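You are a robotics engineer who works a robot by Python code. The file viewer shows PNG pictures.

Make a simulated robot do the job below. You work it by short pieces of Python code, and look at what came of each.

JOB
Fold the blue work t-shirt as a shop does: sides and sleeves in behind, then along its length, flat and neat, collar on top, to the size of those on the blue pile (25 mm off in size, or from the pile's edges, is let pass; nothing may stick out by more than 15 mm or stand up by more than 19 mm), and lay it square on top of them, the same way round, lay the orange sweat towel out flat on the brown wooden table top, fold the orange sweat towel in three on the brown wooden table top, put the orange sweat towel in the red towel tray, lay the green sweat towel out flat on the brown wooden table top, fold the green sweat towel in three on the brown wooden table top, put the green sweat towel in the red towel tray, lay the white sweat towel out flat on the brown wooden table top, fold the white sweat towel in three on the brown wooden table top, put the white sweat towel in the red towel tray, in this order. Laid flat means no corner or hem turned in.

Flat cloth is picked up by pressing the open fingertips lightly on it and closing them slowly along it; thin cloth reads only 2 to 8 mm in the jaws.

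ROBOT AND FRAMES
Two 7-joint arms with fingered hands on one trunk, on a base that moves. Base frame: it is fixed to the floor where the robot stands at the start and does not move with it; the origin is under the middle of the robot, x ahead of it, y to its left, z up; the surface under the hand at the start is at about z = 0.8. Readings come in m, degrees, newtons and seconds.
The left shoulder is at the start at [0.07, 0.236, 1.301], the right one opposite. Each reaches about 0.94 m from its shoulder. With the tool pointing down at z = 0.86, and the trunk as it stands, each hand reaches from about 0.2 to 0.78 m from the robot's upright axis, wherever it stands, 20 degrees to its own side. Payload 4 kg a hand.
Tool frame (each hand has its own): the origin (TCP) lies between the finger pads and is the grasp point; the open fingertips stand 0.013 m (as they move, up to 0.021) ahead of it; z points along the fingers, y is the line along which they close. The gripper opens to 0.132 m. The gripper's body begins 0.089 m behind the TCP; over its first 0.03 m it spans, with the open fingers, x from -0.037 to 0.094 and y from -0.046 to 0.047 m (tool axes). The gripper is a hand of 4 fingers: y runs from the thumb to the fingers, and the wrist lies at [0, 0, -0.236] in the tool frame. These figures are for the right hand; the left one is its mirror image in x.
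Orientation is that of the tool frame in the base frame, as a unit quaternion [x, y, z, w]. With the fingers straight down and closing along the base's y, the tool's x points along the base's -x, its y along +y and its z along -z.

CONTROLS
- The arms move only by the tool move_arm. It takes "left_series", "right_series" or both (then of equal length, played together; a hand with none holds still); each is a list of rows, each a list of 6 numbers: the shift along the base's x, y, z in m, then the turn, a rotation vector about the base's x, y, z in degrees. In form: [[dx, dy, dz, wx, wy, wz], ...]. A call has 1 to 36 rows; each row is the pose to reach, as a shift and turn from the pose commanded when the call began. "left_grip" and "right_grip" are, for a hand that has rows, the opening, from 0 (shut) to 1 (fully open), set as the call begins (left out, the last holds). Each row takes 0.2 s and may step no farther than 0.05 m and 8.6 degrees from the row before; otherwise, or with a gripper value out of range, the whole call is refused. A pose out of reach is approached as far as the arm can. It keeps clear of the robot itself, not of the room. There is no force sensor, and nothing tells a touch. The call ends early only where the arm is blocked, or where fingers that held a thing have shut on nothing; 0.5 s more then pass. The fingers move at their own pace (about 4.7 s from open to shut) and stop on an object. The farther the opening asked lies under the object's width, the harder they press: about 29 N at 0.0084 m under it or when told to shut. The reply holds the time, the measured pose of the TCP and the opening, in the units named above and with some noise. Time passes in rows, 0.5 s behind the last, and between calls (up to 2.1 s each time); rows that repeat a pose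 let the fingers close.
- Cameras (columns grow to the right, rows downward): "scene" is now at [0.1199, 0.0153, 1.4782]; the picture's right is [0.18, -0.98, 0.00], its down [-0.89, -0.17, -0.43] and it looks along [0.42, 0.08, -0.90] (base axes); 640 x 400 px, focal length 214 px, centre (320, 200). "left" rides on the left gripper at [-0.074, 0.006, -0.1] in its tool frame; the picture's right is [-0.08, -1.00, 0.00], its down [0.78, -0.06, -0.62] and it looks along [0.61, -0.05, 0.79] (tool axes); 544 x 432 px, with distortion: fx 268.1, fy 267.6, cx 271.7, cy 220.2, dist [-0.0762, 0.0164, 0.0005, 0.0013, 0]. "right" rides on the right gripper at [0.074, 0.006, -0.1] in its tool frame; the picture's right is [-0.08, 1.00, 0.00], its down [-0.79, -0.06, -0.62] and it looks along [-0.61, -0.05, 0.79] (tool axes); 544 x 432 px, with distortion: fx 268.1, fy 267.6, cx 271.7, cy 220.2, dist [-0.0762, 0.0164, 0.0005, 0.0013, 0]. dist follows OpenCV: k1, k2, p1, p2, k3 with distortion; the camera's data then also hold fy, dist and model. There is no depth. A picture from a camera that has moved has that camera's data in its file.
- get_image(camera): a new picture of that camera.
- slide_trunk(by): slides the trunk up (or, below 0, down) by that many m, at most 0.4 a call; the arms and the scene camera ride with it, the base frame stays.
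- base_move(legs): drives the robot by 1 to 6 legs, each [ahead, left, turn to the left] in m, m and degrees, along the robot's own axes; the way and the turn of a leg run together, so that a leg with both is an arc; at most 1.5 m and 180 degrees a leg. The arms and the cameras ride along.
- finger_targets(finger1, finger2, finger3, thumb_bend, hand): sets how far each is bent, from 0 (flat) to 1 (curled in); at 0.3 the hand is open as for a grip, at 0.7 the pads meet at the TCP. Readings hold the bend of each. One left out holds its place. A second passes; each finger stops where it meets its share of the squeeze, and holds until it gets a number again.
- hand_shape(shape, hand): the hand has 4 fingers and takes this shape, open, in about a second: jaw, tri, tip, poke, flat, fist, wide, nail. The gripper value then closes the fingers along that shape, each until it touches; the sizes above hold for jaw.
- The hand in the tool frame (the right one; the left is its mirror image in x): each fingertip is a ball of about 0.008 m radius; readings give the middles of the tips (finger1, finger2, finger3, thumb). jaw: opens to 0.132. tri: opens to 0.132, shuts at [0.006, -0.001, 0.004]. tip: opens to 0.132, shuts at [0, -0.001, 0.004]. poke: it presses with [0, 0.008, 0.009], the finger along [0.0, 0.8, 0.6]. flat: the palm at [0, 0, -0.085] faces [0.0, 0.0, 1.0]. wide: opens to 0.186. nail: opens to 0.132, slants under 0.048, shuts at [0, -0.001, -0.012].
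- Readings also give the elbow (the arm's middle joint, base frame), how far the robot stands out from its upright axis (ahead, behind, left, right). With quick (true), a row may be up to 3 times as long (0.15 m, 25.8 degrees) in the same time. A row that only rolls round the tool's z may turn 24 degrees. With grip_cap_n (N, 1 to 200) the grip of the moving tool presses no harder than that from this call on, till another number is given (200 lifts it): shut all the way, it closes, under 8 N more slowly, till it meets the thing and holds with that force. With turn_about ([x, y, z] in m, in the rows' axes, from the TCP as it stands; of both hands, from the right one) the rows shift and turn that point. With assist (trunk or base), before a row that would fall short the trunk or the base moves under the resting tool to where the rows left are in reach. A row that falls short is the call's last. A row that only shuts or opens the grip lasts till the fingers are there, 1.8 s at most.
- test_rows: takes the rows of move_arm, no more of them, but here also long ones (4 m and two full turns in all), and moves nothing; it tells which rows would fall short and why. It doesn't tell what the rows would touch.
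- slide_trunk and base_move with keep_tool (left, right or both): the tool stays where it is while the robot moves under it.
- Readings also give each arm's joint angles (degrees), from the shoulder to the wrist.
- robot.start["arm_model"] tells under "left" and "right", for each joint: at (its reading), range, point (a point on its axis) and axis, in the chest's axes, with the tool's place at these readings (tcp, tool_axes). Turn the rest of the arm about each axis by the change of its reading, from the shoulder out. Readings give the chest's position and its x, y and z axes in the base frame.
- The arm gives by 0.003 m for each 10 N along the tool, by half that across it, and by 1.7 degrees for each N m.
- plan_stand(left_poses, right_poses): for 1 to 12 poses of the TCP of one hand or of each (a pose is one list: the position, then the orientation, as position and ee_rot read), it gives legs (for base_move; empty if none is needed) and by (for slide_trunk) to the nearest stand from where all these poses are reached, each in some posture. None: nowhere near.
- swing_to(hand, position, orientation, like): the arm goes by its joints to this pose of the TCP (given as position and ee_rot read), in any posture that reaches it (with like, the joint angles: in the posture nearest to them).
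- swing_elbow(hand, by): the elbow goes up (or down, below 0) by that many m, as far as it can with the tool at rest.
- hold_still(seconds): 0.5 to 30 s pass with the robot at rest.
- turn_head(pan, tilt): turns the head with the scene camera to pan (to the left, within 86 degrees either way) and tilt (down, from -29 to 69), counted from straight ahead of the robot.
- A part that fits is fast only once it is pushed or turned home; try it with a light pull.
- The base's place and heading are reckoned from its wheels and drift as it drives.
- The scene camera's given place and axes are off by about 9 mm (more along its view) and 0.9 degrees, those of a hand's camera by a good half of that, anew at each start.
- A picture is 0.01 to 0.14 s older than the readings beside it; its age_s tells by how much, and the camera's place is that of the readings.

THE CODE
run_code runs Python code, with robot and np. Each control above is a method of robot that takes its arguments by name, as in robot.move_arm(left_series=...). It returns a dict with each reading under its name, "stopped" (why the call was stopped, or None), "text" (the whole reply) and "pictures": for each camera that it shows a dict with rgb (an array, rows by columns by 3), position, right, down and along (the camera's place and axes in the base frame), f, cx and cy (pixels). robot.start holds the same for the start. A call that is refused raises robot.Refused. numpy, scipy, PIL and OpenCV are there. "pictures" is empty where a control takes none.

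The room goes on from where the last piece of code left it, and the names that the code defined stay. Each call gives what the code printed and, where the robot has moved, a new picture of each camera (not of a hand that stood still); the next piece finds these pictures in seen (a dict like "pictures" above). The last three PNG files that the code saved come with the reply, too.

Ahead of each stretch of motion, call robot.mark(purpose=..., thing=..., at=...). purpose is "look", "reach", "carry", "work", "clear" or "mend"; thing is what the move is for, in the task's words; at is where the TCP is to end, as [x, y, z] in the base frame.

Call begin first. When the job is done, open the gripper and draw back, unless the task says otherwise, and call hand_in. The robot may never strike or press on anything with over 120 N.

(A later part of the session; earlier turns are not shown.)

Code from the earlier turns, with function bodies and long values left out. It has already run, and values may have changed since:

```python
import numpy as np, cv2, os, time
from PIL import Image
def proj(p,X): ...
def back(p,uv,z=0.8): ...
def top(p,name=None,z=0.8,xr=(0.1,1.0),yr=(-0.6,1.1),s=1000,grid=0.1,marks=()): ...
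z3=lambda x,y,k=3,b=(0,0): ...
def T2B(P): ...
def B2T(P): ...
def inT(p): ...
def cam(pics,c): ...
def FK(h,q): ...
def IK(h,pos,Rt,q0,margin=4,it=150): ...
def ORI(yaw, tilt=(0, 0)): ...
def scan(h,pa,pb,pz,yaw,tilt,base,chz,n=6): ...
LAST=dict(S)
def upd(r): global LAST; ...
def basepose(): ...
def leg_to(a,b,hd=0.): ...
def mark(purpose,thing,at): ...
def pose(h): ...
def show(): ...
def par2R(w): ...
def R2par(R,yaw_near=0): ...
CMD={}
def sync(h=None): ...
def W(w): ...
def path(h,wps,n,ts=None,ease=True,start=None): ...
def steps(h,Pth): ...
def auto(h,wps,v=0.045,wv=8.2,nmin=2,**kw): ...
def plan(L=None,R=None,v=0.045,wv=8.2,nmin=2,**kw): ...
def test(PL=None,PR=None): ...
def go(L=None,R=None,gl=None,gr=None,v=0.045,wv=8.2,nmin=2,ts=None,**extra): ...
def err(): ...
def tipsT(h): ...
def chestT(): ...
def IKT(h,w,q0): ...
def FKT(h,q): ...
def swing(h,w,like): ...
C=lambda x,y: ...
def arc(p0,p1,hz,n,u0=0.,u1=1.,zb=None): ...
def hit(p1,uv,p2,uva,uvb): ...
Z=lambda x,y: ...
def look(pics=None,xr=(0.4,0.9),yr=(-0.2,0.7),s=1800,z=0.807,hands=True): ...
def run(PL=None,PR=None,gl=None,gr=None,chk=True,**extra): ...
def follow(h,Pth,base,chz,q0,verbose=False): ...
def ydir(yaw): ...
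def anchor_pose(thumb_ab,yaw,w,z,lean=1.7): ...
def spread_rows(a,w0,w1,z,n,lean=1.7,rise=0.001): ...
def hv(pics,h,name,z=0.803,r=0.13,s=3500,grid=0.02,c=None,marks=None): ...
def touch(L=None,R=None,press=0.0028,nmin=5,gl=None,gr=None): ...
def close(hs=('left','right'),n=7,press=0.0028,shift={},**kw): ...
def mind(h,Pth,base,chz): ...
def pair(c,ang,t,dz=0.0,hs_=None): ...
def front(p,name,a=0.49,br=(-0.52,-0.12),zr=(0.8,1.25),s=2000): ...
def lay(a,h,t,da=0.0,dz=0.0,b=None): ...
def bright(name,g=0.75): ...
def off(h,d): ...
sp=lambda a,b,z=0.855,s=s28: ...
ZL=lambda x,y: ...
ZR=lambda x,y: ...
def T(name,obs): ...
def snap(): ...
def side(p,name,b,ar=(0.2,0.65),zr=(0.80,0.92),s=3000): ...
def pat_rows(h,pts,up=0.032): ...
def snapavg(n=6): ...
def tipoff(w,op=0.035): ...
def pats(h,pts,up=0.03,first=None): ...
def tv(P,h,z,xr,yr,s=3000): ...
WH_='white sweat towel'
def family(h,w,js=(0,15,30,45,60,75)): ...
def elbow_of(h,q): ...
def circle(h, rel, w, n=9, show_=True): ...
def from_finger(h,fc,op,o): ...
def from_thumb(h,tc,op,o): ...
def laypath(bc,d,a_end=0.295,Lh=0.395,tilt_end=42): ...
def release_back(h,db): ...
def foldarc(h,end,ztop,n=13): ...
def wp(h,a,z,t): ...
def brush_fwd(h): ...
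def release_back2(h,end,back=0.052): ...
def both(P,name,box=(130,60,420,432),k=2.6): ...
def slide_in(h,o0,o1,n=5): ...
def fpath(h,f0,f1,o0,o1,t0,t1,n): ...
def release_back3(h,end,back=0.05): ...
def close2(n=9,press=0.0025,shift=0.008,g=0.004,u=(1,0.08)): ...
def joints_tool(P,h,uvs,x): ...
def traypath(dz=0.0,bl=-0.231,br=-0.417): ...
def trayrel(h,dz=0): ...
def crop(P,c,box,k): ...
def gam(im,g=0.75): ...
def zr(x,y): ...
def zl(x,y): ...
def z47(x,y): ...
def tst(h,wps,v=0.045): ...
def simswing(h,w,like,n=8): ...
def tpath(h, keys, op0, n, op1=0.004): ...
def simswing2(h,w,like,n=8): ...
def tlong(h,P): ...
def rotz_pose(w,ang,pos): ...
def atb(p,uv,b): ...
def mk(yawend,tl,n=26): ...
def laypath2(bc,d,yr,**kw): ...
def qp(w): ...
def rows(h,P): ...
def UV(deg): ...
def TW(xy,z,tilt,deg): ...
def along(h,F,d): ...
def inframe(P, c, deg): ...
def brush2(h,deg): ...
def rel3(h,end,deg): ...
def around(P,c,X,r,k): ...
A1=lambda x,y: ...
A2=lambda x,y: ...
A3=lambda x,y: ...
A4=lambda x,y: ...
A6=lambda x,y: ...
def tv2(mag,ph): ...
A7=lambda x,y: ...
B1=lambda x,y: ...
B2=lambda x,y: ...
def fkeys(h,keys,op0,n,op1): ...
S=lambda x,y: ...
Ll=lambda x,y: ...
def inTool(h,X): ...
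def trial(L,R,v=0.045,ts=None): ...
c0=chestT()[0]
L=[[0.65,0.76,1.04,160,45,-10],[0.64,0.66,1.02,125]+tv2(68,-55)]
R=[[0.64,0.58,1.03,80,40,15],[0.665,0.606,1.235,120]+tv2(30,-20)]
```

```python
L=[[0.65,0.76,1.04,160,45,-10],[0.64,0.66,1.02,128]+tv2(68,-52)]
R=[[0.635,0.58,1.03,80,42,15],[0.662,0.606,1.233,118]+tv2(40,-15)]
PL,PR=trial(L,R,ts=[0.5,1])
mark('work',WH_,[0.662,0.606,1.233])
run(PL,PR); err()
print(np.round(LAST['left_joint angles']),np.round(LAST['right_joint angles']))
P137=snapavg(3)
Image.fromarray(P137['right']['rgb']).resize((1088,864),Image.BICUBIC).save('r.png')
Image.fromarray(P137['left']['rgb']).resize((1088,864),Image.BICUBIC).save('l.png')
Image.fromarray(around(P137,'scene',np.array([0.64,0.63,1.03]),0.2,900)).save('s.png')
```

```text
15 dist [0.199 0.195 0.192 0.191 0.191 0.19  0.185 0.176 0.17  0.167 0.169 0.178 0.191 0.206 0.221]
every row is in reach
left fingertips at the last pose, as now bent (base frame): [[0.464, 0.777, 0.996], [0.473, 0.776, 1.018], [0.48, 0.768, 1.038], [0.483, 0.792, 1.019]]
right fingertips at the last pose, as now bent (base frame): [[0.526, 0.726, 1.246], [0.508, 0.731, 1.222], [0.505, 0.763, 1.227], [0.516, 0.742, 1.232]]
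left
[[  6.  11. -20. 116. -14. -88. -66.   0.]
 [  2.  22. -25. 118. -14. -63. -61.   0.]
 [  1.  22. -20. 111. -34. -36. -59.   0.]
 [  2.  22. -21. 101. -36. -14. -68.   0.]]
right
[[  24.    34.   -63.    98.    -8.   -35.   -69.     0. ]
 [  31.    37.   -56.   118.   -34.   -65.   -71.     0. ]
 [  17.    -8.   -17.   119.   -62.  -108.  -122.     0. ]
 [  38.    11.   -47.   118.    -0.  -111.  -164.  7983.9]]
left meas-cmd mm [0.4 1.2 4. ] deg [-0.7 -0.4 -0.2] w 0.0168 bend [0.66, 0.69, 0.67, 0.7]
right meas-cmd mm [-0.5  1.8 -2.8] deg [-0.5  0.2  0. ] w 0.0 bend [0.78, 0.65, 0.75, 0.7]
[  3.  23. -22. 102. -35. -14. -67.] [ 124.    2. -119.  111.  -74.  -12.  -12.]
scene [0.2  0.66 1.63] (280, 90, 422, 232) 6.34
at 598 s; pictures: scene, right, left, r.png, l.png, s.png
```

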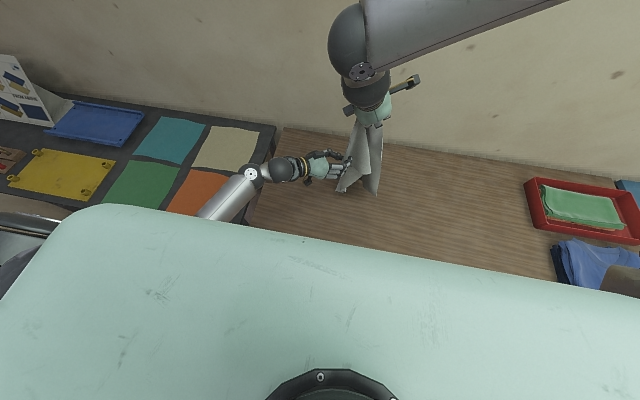

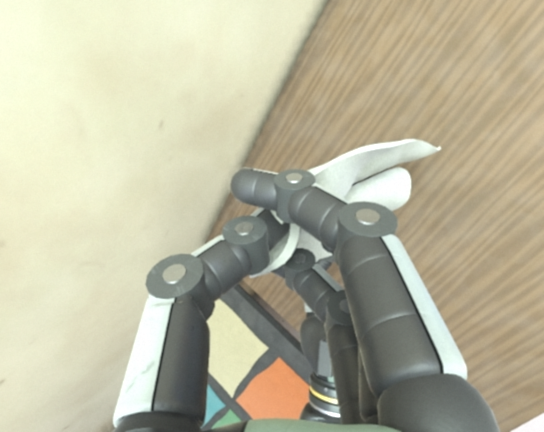

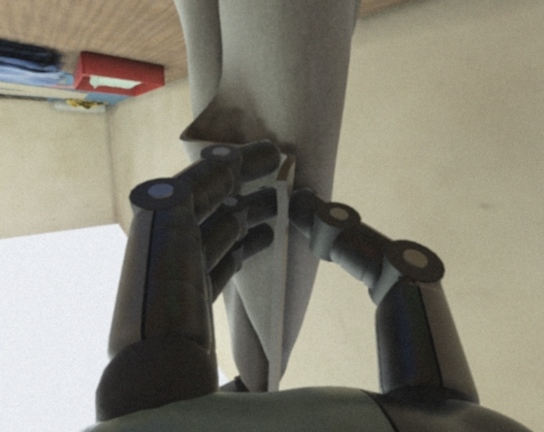

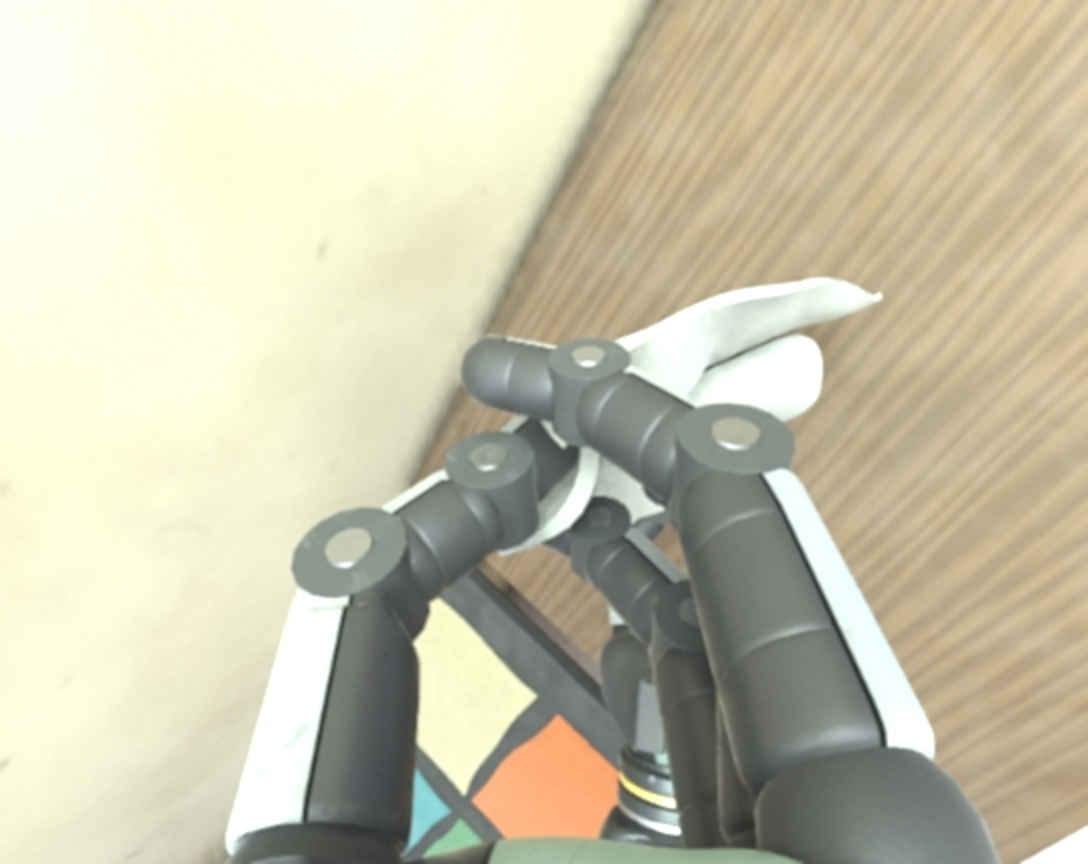

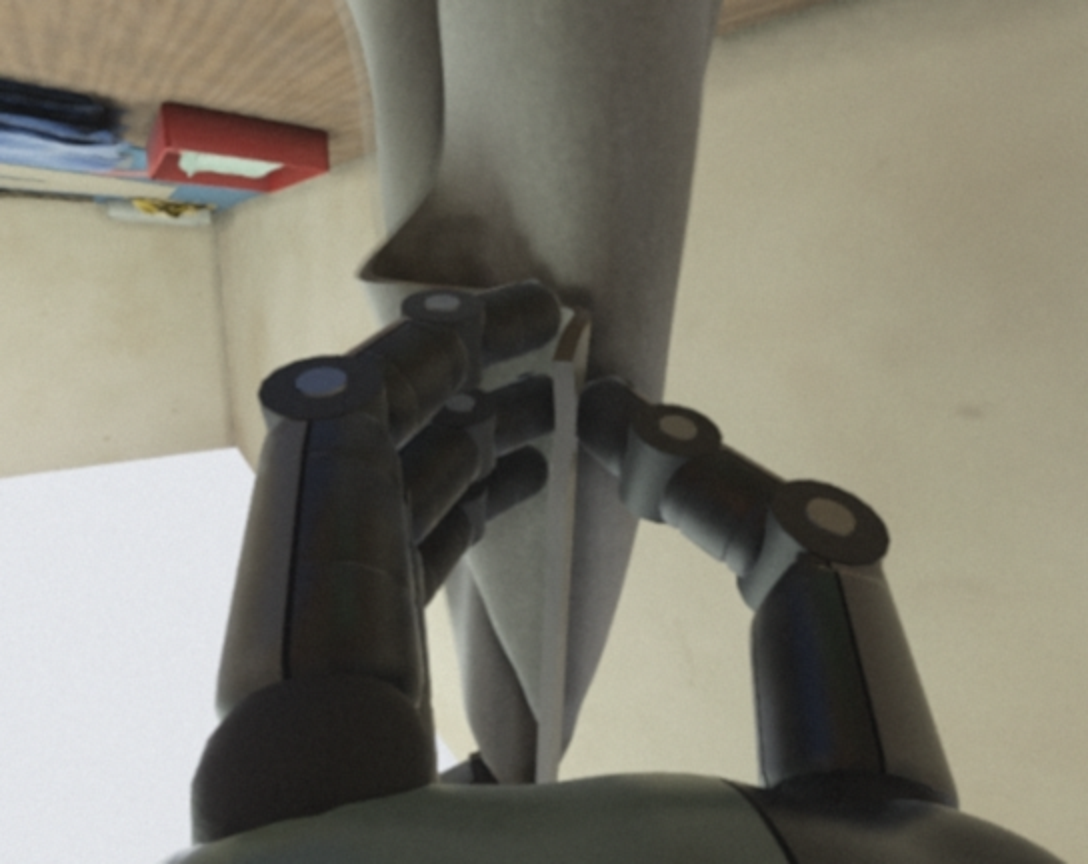

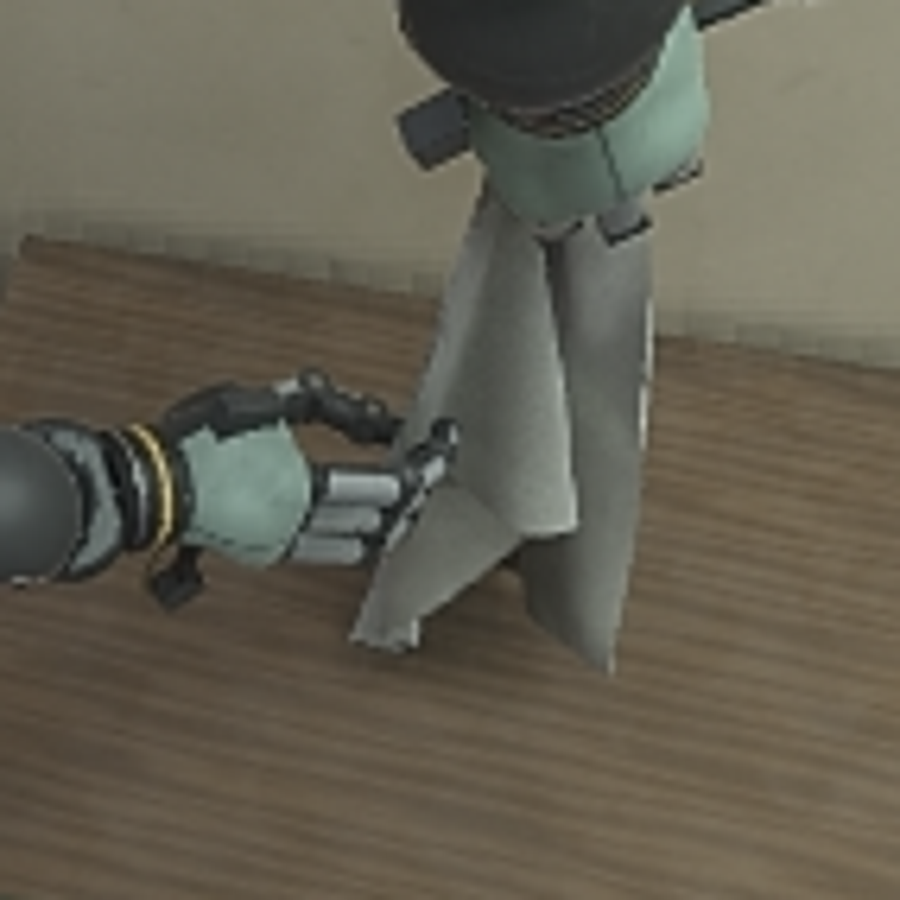

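```python
P138=snapavg(8)
im=Image.fromarray(P138['left']['rgb']).crop((170,80,370,280)).resize((1000,1000),Image.BICUBIC); im.save('l.png'); bright('l.png',0.6)
Image.fromarray(P138['right']['rgb']).crop((200,120,450,320)).resize((1125,900),Image.BICUBIC).save('r.png')
ps=cam(P138,'scene'); pr=cam(P138,'right'); pl=cam(P138,'left')
print(pose('left')[0],pose('right')[0],np.linalg.norm(pose('left')[0]-pose('right')[0]))
T('W2',[(ps,np.array([280+610/6.34,90+672/6.34])),(pr,np.array([880,296])/2)])
print(back(ps,[[280+352/6.34,90+638/6.34],[280+415/6.34,90+645/6.34]],0.805))
print(np.round(proj(pl,tipsT('left')),1))
```

```text
[0.64038963 0.66119655 1.024     ] [0.66154063 0.60775831 1.2302    ] 0.21405945435789553
W2 [0.6278 0.5019 0.8453] [[-0.6, -0.2], [1.3, -1.2]]
[[0.64112079 0.66771821 0.805     ]
 [0.6441316  0.62444563 0.805     ]]
[[262.6 155.5]
 [266.8 200.9]
 [261.1 235.4]
 [305.8 208.3]]
at 598 s; pictures: l.png, r.png
```

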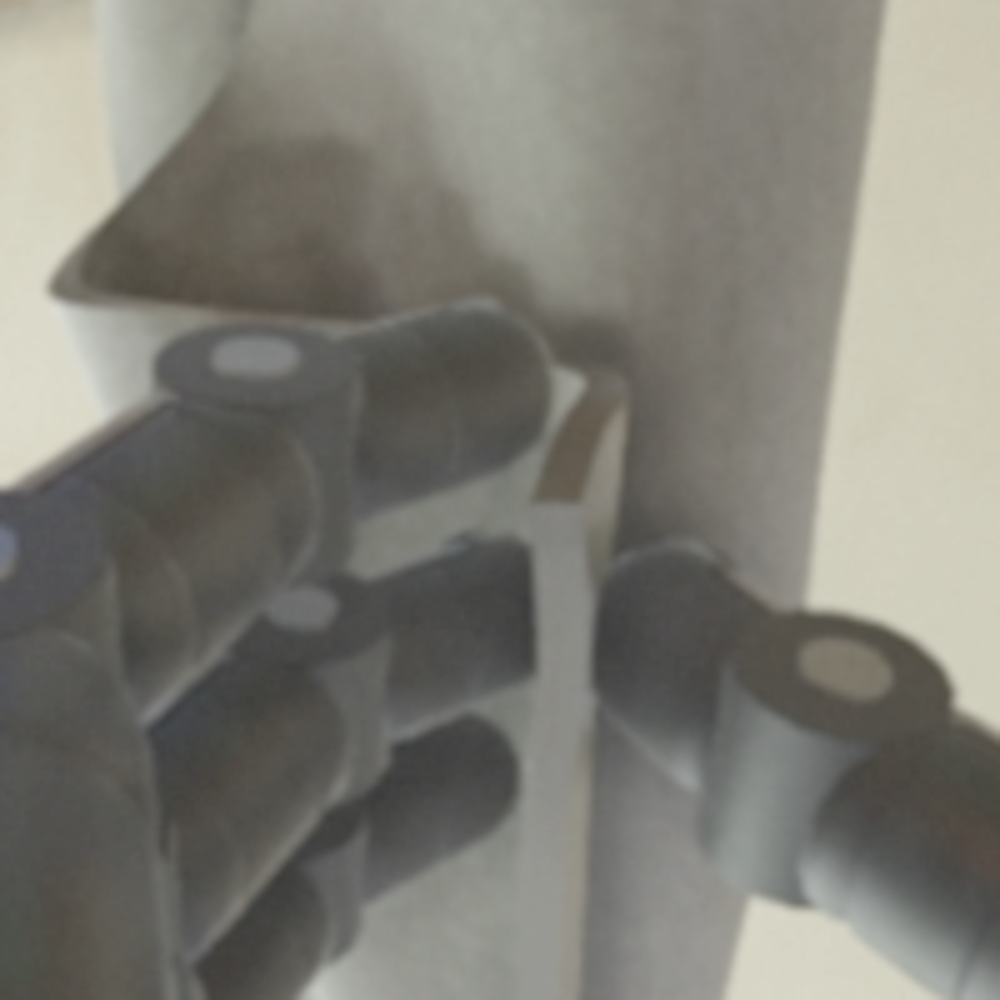

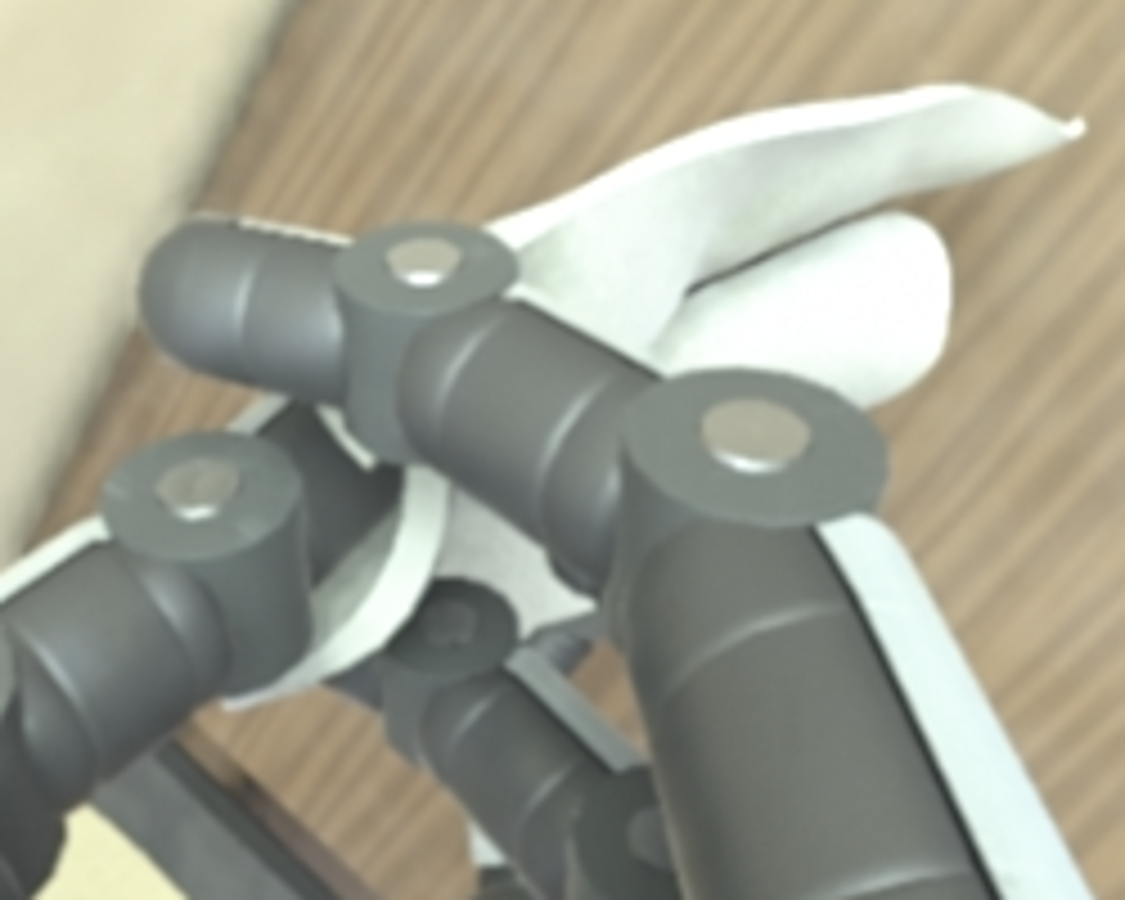

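```python
L=[[0.655,0.705,1.075,118,48,-40],[0.675,0.742,1.16,105,54,-20],[0.70,0.752,1.27,90,57,0]]
R=[[0.670,0.59,1.243,110,44,-7],[0.683,0.565,1.258,100,50,-3],[0.70,0.542,1.274,90,57,0]]
PL,PR=trial(L,R,v=0.04,ts=[0.3,0.62,1])
```

```text
14 dist [0.218 0.214 0.21  0.206 0.203 0.202 0.202 0.203 0.202 0.202 0.204 0.206 0.208 0.21 ]
every row is in reach
left fingertips at the last pose, as now bent (base frame): [[0.506, 0.911, 1.254], [0.512, 0.889, 1.258], [0.517, 0.866, 1.256], [0.519, 0.891, 1.275]]
right fingertips at the last pose, as now bent (base frame): [[0.57, 0.663, 1.283], [0.56, 0.685, 1.257], [0.562, 0.709, 1.277], [0.563, 0.685, 1.273]]
left
[[   3.    28.   -22.   112.   -32.   -28.   -73.     0. ]
 [  14.    31.   -26.   125.   -34.   -57.   -82.     0. ]
 [  20.    10.   -13.   126.   -61.   -82.   -92.     0.1]
 [  25.    -1.   -11.   125.   -62.   -97.  -109.     0. ]]
right
[[ 124.    6. -120.  115.  -72.  -19.   -5.    0.]
 [ 124.   14. -122.  121.  -70.  -29.    5.    0.]
 [ 124.   18. -123.  123.  -68.  -36.    9.    0.]
 [ 124.   21. -124.  125.  -66.  -41.   12.    0.]]
at 598 s; pictures: scene
```

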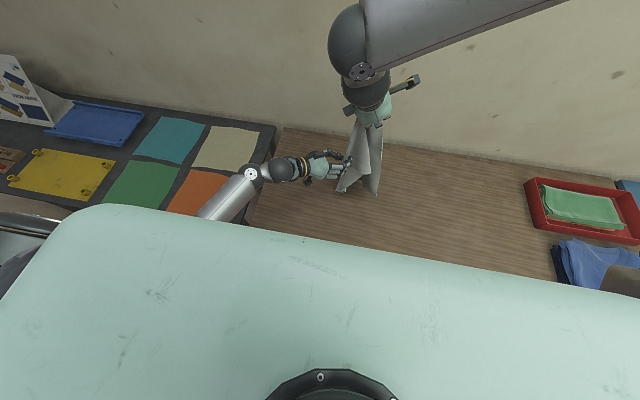

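```python
bp=basepose(); print(bp)
LL,RR=laypath(0.647,0.21,a_end=0.295+0.087)
print(np.round(LL,3))
PL2,PR2=plan(L+LL,R+RR,v=0.045)
idx=np.unique(np.round(np.linspace(0,len(PL2)-1,36)).astype(int))
print(len(PL2),robot.test_rows(left_series=rows('left',PL2[idx]),right_series=rows('right',PR2[idx]))['text'][:700])
```

```text
[ 0.08661954  0.64672528 -0.04284932]
[[ 0.852  0.752  1.232 90.    55.     0.   ]
 [ 0.822  0.752  1.182 90.    55.     0.   ]
 [ 0.672  0.752  1.039 90.    50.     0.   ]
 [ 0.512  0.752  0.895 90.    45.     0.   ]
 [ 0.442  0.752  0.848 90.    43.     0.   ]
 [ 0.382  0.752  0.833 90.    42.     0.   ]]
43 every row is in reach
left fingertips at the last pose, as now bent (base frame): [[0.192, 0.84, 0.818], [0.2, 0.818, 0.822], [0.204, 0.795, 0.82], [0.211, 0.82, 0.836]]
right fingertips at the last pose, as now bent (base frame): [[0.263, 0.593, 0.845], [0.246, 0.613, 0.821], [0.253, 0.638, 0.839], [0.253, 0.615, 0.835]]
at 598 s; pictures: scene
```

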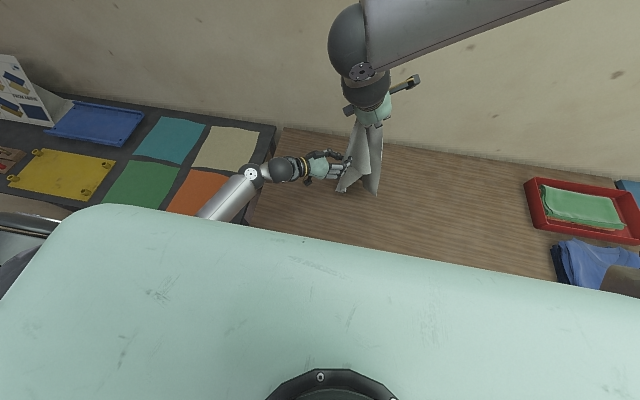

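```python
L=[[0.68,0.705,1.075,118,48,-40],[0.75,0.742,1.16,105,54,-20],[0.845,0.752,1.245,90,55,0]]
R=[[0.692,0.59,1.240,110,44,-7],[0.757,0.562,1.248,100,50,-3],[0.845,0.542,1.249,90,55,0]]
PL,PR=trial(L,R,v=0.04,ts=[0.28,0.6,1])
mark('carry',WH_,[0.845,0.752,1.245])
run(PL,PR); err()
print(np.round(LAST['left_joint angles']),np.round(LAST['right_joint angles']))
P139=snapavg(3)
Image.fromarray(np.hstack([P139['left']['rgb'],P139['right']['rgb']])).resize((1632,648),Image.BICUBIC).save('r.png')
Image.fromarray(around(P139,'scene',np.array([0.84,0.65,1.05]),0.25,900)).save('s.png')
```

```text
14 dist [0.217 0.213 0.208 0.203 0.199 0.198 0.199 0.201 0.201 0.202 0.205 0.207 0.209 0.21 ]
every row is in reach
left fingertips at the last pose, as now bent (base frame): [[0.647, 0.943, 1.229], [0.653, 0.921, 1.233], [0.658, 0.899, 1.231], [0.661, 0.923, 1.249]]
right fingertips at the last pose, as now bent (base frame): [[0.712, 0.696, 1.258], [0.701, 0.717, 1.232], [0.704, 0.741, 1.252], [0.705, 0.718, 1.248]]
left
[[  7.  27. -23. 110. -32. -28. -74.   0.]
 [ 25.  28. -28. 112. -36. -54. -84.   0.]
 [ 40.  22. -31. 103. -46. -68. -89.   0.]
 [ 50.  19. -36.  93. -48. -73. -95.   0.]]
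right
[[ 123.    7. -121.  112.  -70.  -20.   -8.    0.]
 [ 120.   15. -124.  108.  -60.  -29.  -11.    0.]
 [ 117.   19. -126.  101.  -50.  -32.  -15.    0.]
 [ 115.   19. -127.   94.  -44.  -31.  -19.    0.]]
left meas-cmd mm [ 1.2 -0.3 -1. ] deg [-0.1 -0.1 -0.1] w 0.0168 bend [0.66, 0.69, 0.67, 0.7]
right meas-cmd mm [ 0.9  0.8 -1.4] deg [-0.4 -0.1 -0.1] w 0.0 bend [0.79, 0.65, 0.79, 0.7]
[ 50.  19. -35.  95. -50. -73. -94.] [ 113.   21. -123.   95.  -47.  -34.  -20.]
scene [0.2  0.66 1.63] (276, 36, 430, 190) 5.84
at 605 s; pictures: scene, right, left, r.png, s.png
```

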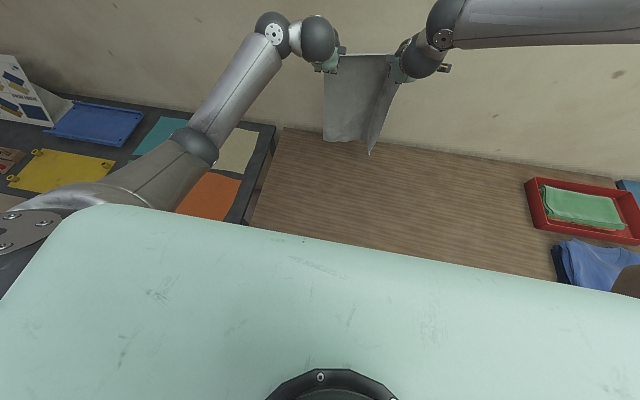

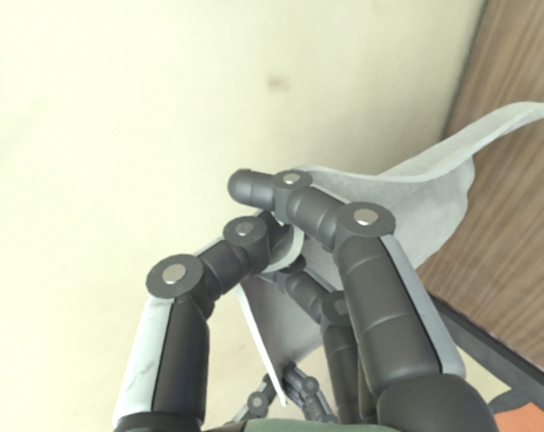

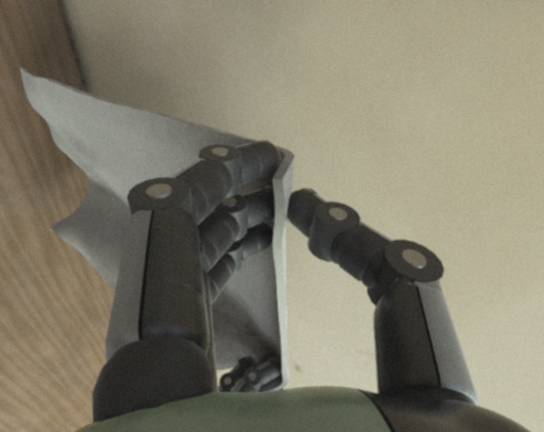

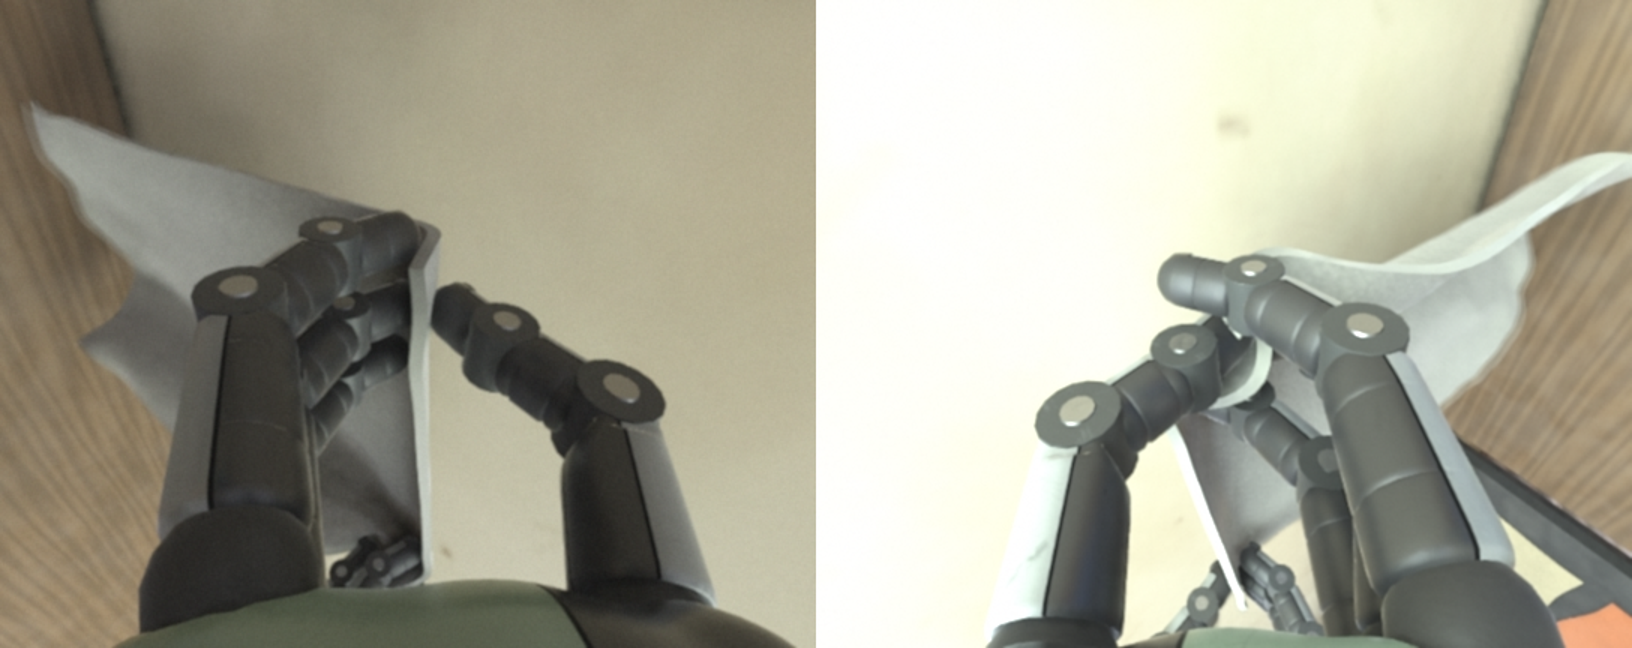

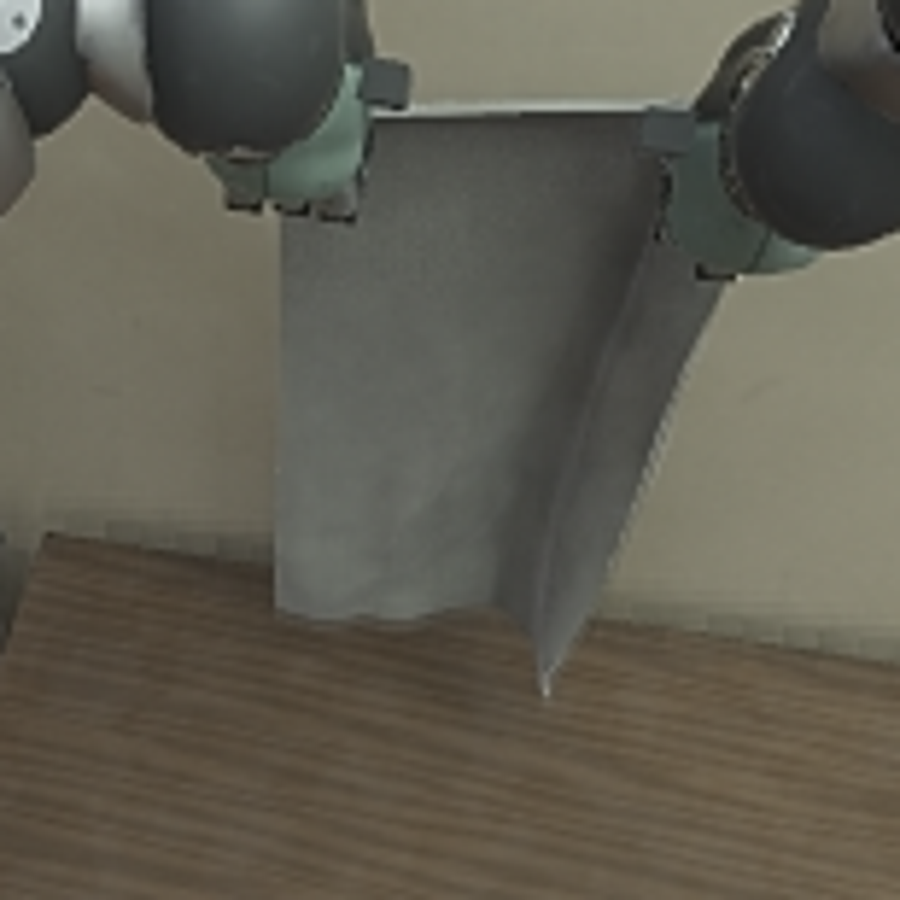

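```python
mark('work',WH_,list(CMD['right'][:3]))
upd(robot.finger_targets(finger2=.76,finger3=.67,thumb_bend=.76,hand='right')); err()
P140=snapavg(3)
Image.fromarray(np.hstack([P139['right']['rgb'][130:400,180:420],P140['right']['rgb'][130:400,180:420]])).resize((1680,945),Image.BICUBIC).save('r.png')
```

```text
left meas-cmd mm [ 0.5  1.3 -1.1] deg [-0.1 -0.1  0.1] w 0.0168 bend [0.66, 0.69, 0.67, 0.7]
right meas-cmd mm [-0.5  1.4  0.2] deg [-0.3 -0.1  0. ] w 0.0095 bend [0.79, 0.66, 0.67, 0.73]
at 610 s; pictures: scene, right, r.png
```

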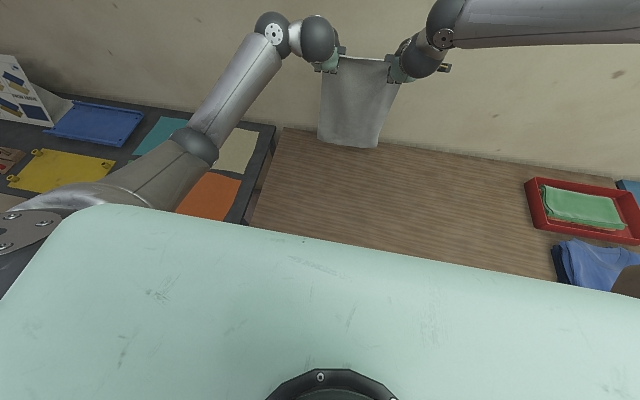

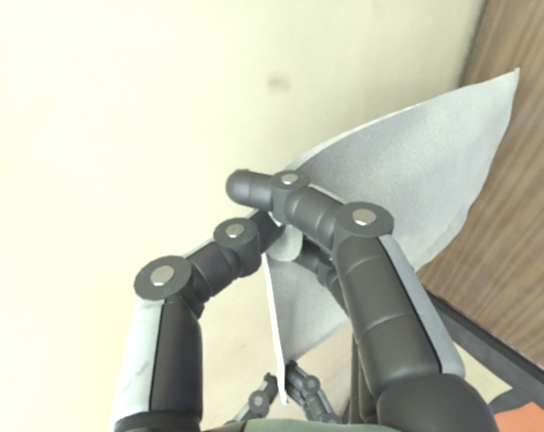

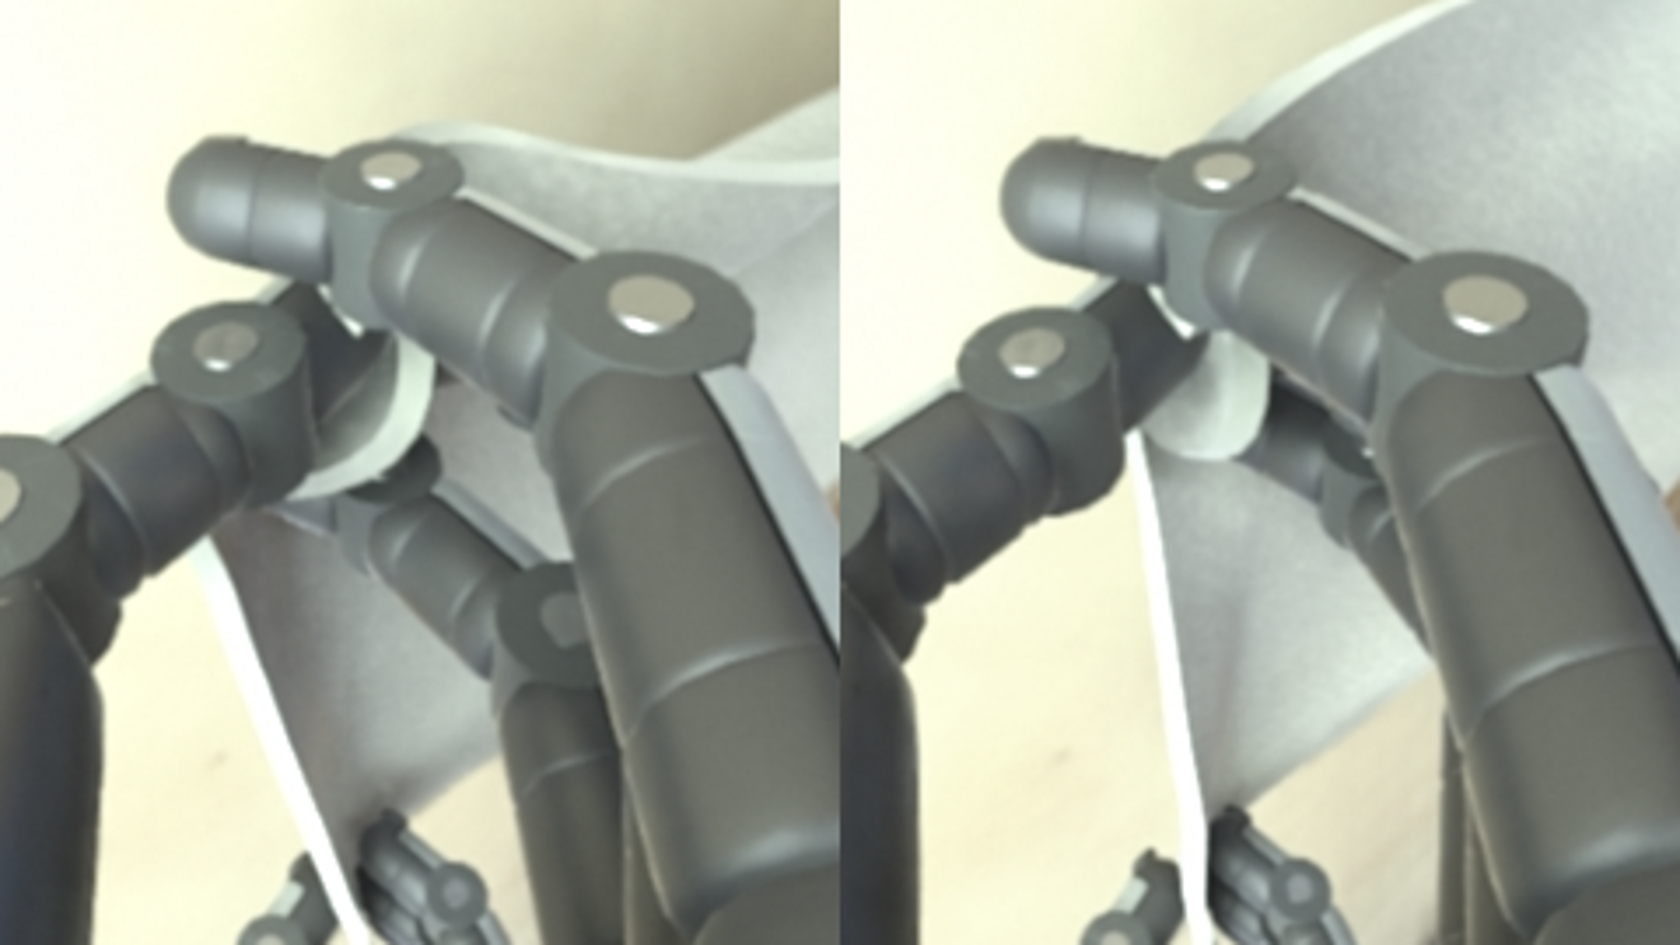

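```python
mark('carry',WH_,[0.76,0.38,1.245])
r=upd(robot.base_move(legs=[leg_to(0.0,0.275,0)])); sync(); print(r.get('stopped'),basepose(),CMD); err()
P141=snapavg(3)
Image.fromarray(np.hstack([P141['left']['rgb'],P141['right']['rgb']])).resize((1632,648),Image.BICUBIC).save('r.png')
Image.fromarray(around(P141,'scene',np.array([0.76,0.275,1.05]),0.25,900)).save('s.png')
```

```text
None [ 0.00147053  0.28807992 -0.14284932] {'left': array([ 0.76189843,  0.3888753 ,  1.2441    , 89.97883072, 55.07481531, -0.27432354]), 'right': array([ 0.76058715,  0.17932452,  1.2488    , 89.7971566 , 55.16221904, -0.28748219])}
left meas-cmd mm [0. 0. 0.] deg [-0.  0.  0.] w 0.0168 bend [0.66, 0.69, 0.67, 0.7]
right meas-cmd mm [0. 0. 0.] deg [ 0. -0. -0.] w 0.0095 bend [0.79, 0.66, 0.67, 0.73]
scene [0.12 0.3  1.63] (279, 36, 433, 190) 5.84
at 615 s; pictures: scene, right, left, r.png, s.png
```

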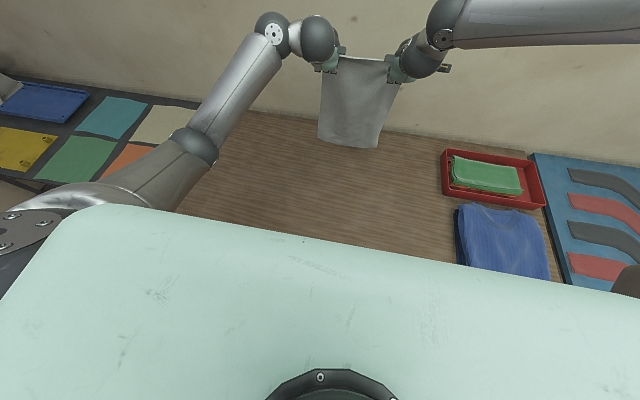

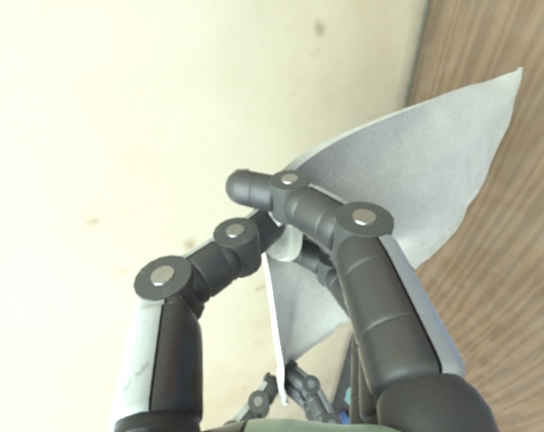

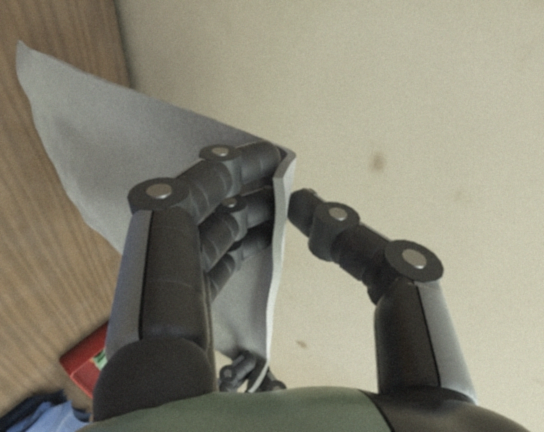

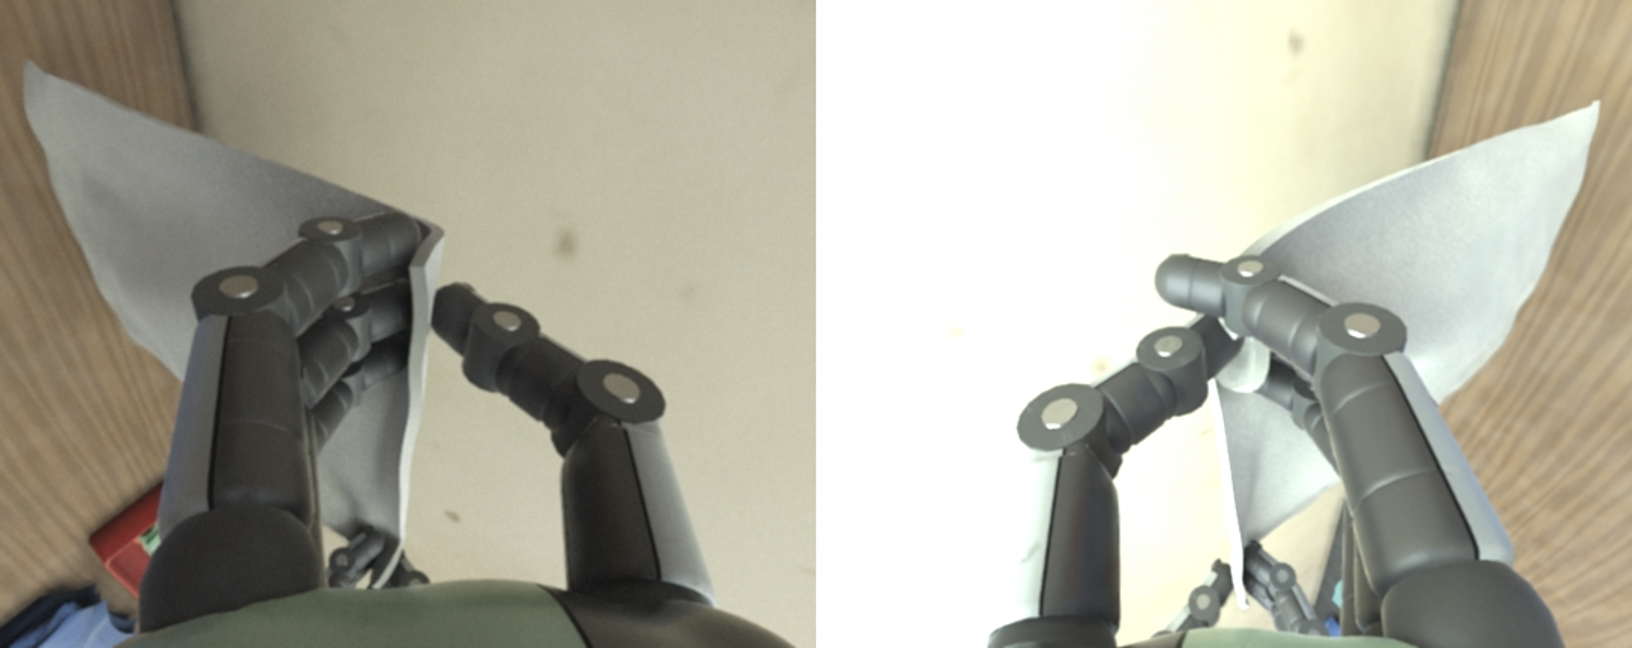

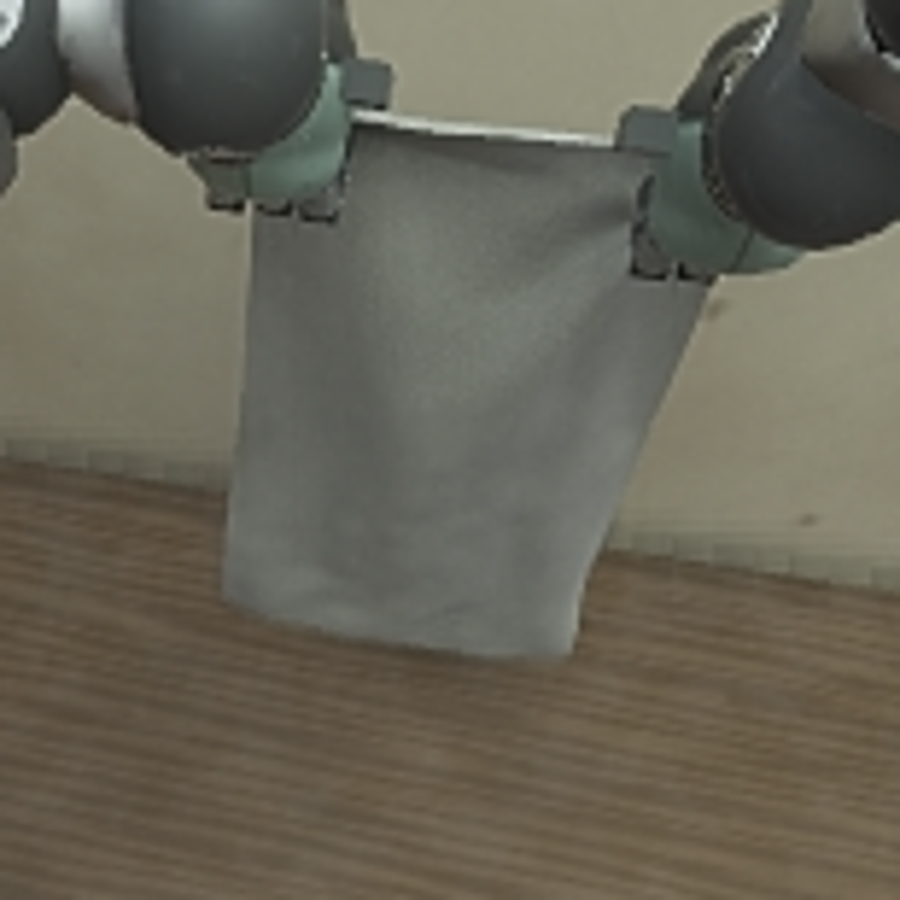

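```python
ps=cam(P141,'scene'); pr=cam(P141,'right'); pl=cam(P141,'left')
T('BL',[(ps,np.array([279+224/5.84,36+598/5.84])),(pl,np.array([28,62])/1.5)])
T('BR',[(ps,np.array([279+572/5.84,36+655/5.84])),(pr,np.array([1597-816,102])/1.5)])
LL,RR=laypath(0.284,0.224)
LL[0][2]=1.228; RR[0][2]=1.232
PL,PR=plan(LL,RR,v=0.035); test(PL,PR)
print(np.round(PL[:8],3))
```

```text
BL [0.7859 0.4284 0.8542] [[0.2, -0.1], [-1.0, -1.1]]
BR [0.7986 0.1546 0.8381] [[-0.7, -0.6], [3.6, -3.3]]
23 rows: every row is in reach
left fingertips at the last pose, as now bent (base frame): [[0.186, 0.474, 0.82], [0.194, 0.452, 0.823], [0.198, 0.429, 0.821], [0.205, 0.454, 0.837]]
right fingertips at the last pose, as now bent (base frame): [[0.262, 0.214, 0.847], [0.244, 0.233, 0.822], [0.239, 0.256, 0.825], [0.252, 0.235, 0.839]]
[[ 0.765  0.396  1.229 90.    55.    -0.001]
 [ 0.759  0.396  1.212 90.    55.     0.   ]
 [ 0.744  0.396  1.193 90.    55.     0.   ]
 [ 0.728  0.396  1.173 90.    54.969  0.   ]
 [ 0.71   0.396  1.153 90.    54.678  0.   ]
 [ 0.69   0.396  1.132 90.    54.096  0.   ]
 [ 0.667  0.396  1.112 90.    53.267  0.   ]
 [ 0.643  0.396  1.09  90.    52.275  0.   ]]
at 615 s; pictures: scene
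```

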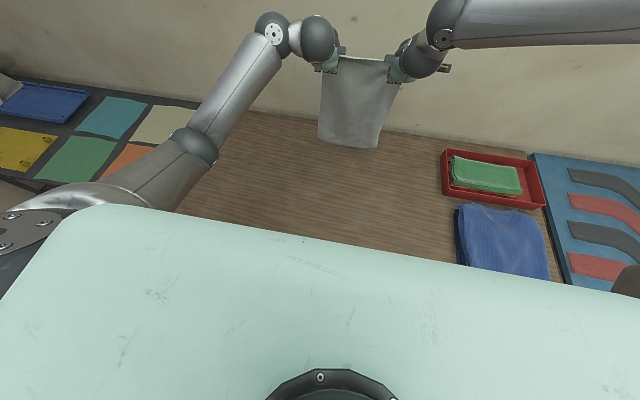

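```python
mark('work',WH_,[0.295,0.396,0.833])
run(PL,PR); err()
print(np.round(LAST['left_joint angles']),np.round(LAST['right_joint angles']))
P142=snapavg(3)
Image.fromarray(np.hstack([P142['left']['rgb'],P142['right']['rgb']])).resize((1900,754),Image.BICUBIC).save('r.png')
top(cam(P142,'scene'),'s.png',z=0.805,xr=(0.25,0.80),yr=(0.05,0.52),s=1800,grid=0.05)
```

```text
left meas-cmd mm [0.5 1.5 0.4] deg [-0.   0.2 -0.1] w 0.0168 bend [0.66, 0.69, 0.67, 0.7]
right meas-cmd mm [0.2 1.1 0.3] deg [-0.2  0.1 -0. ] w 0.0098 bend [0.79, 0.66, 0.67, 0.73]
[   6.   32. -100.  103.   77.  -48. -151.] [  55.   12. -143.  109.  -39.  -92.   -0.]
at 622 s; pictures: scene, right, left, r.png, s.png
```

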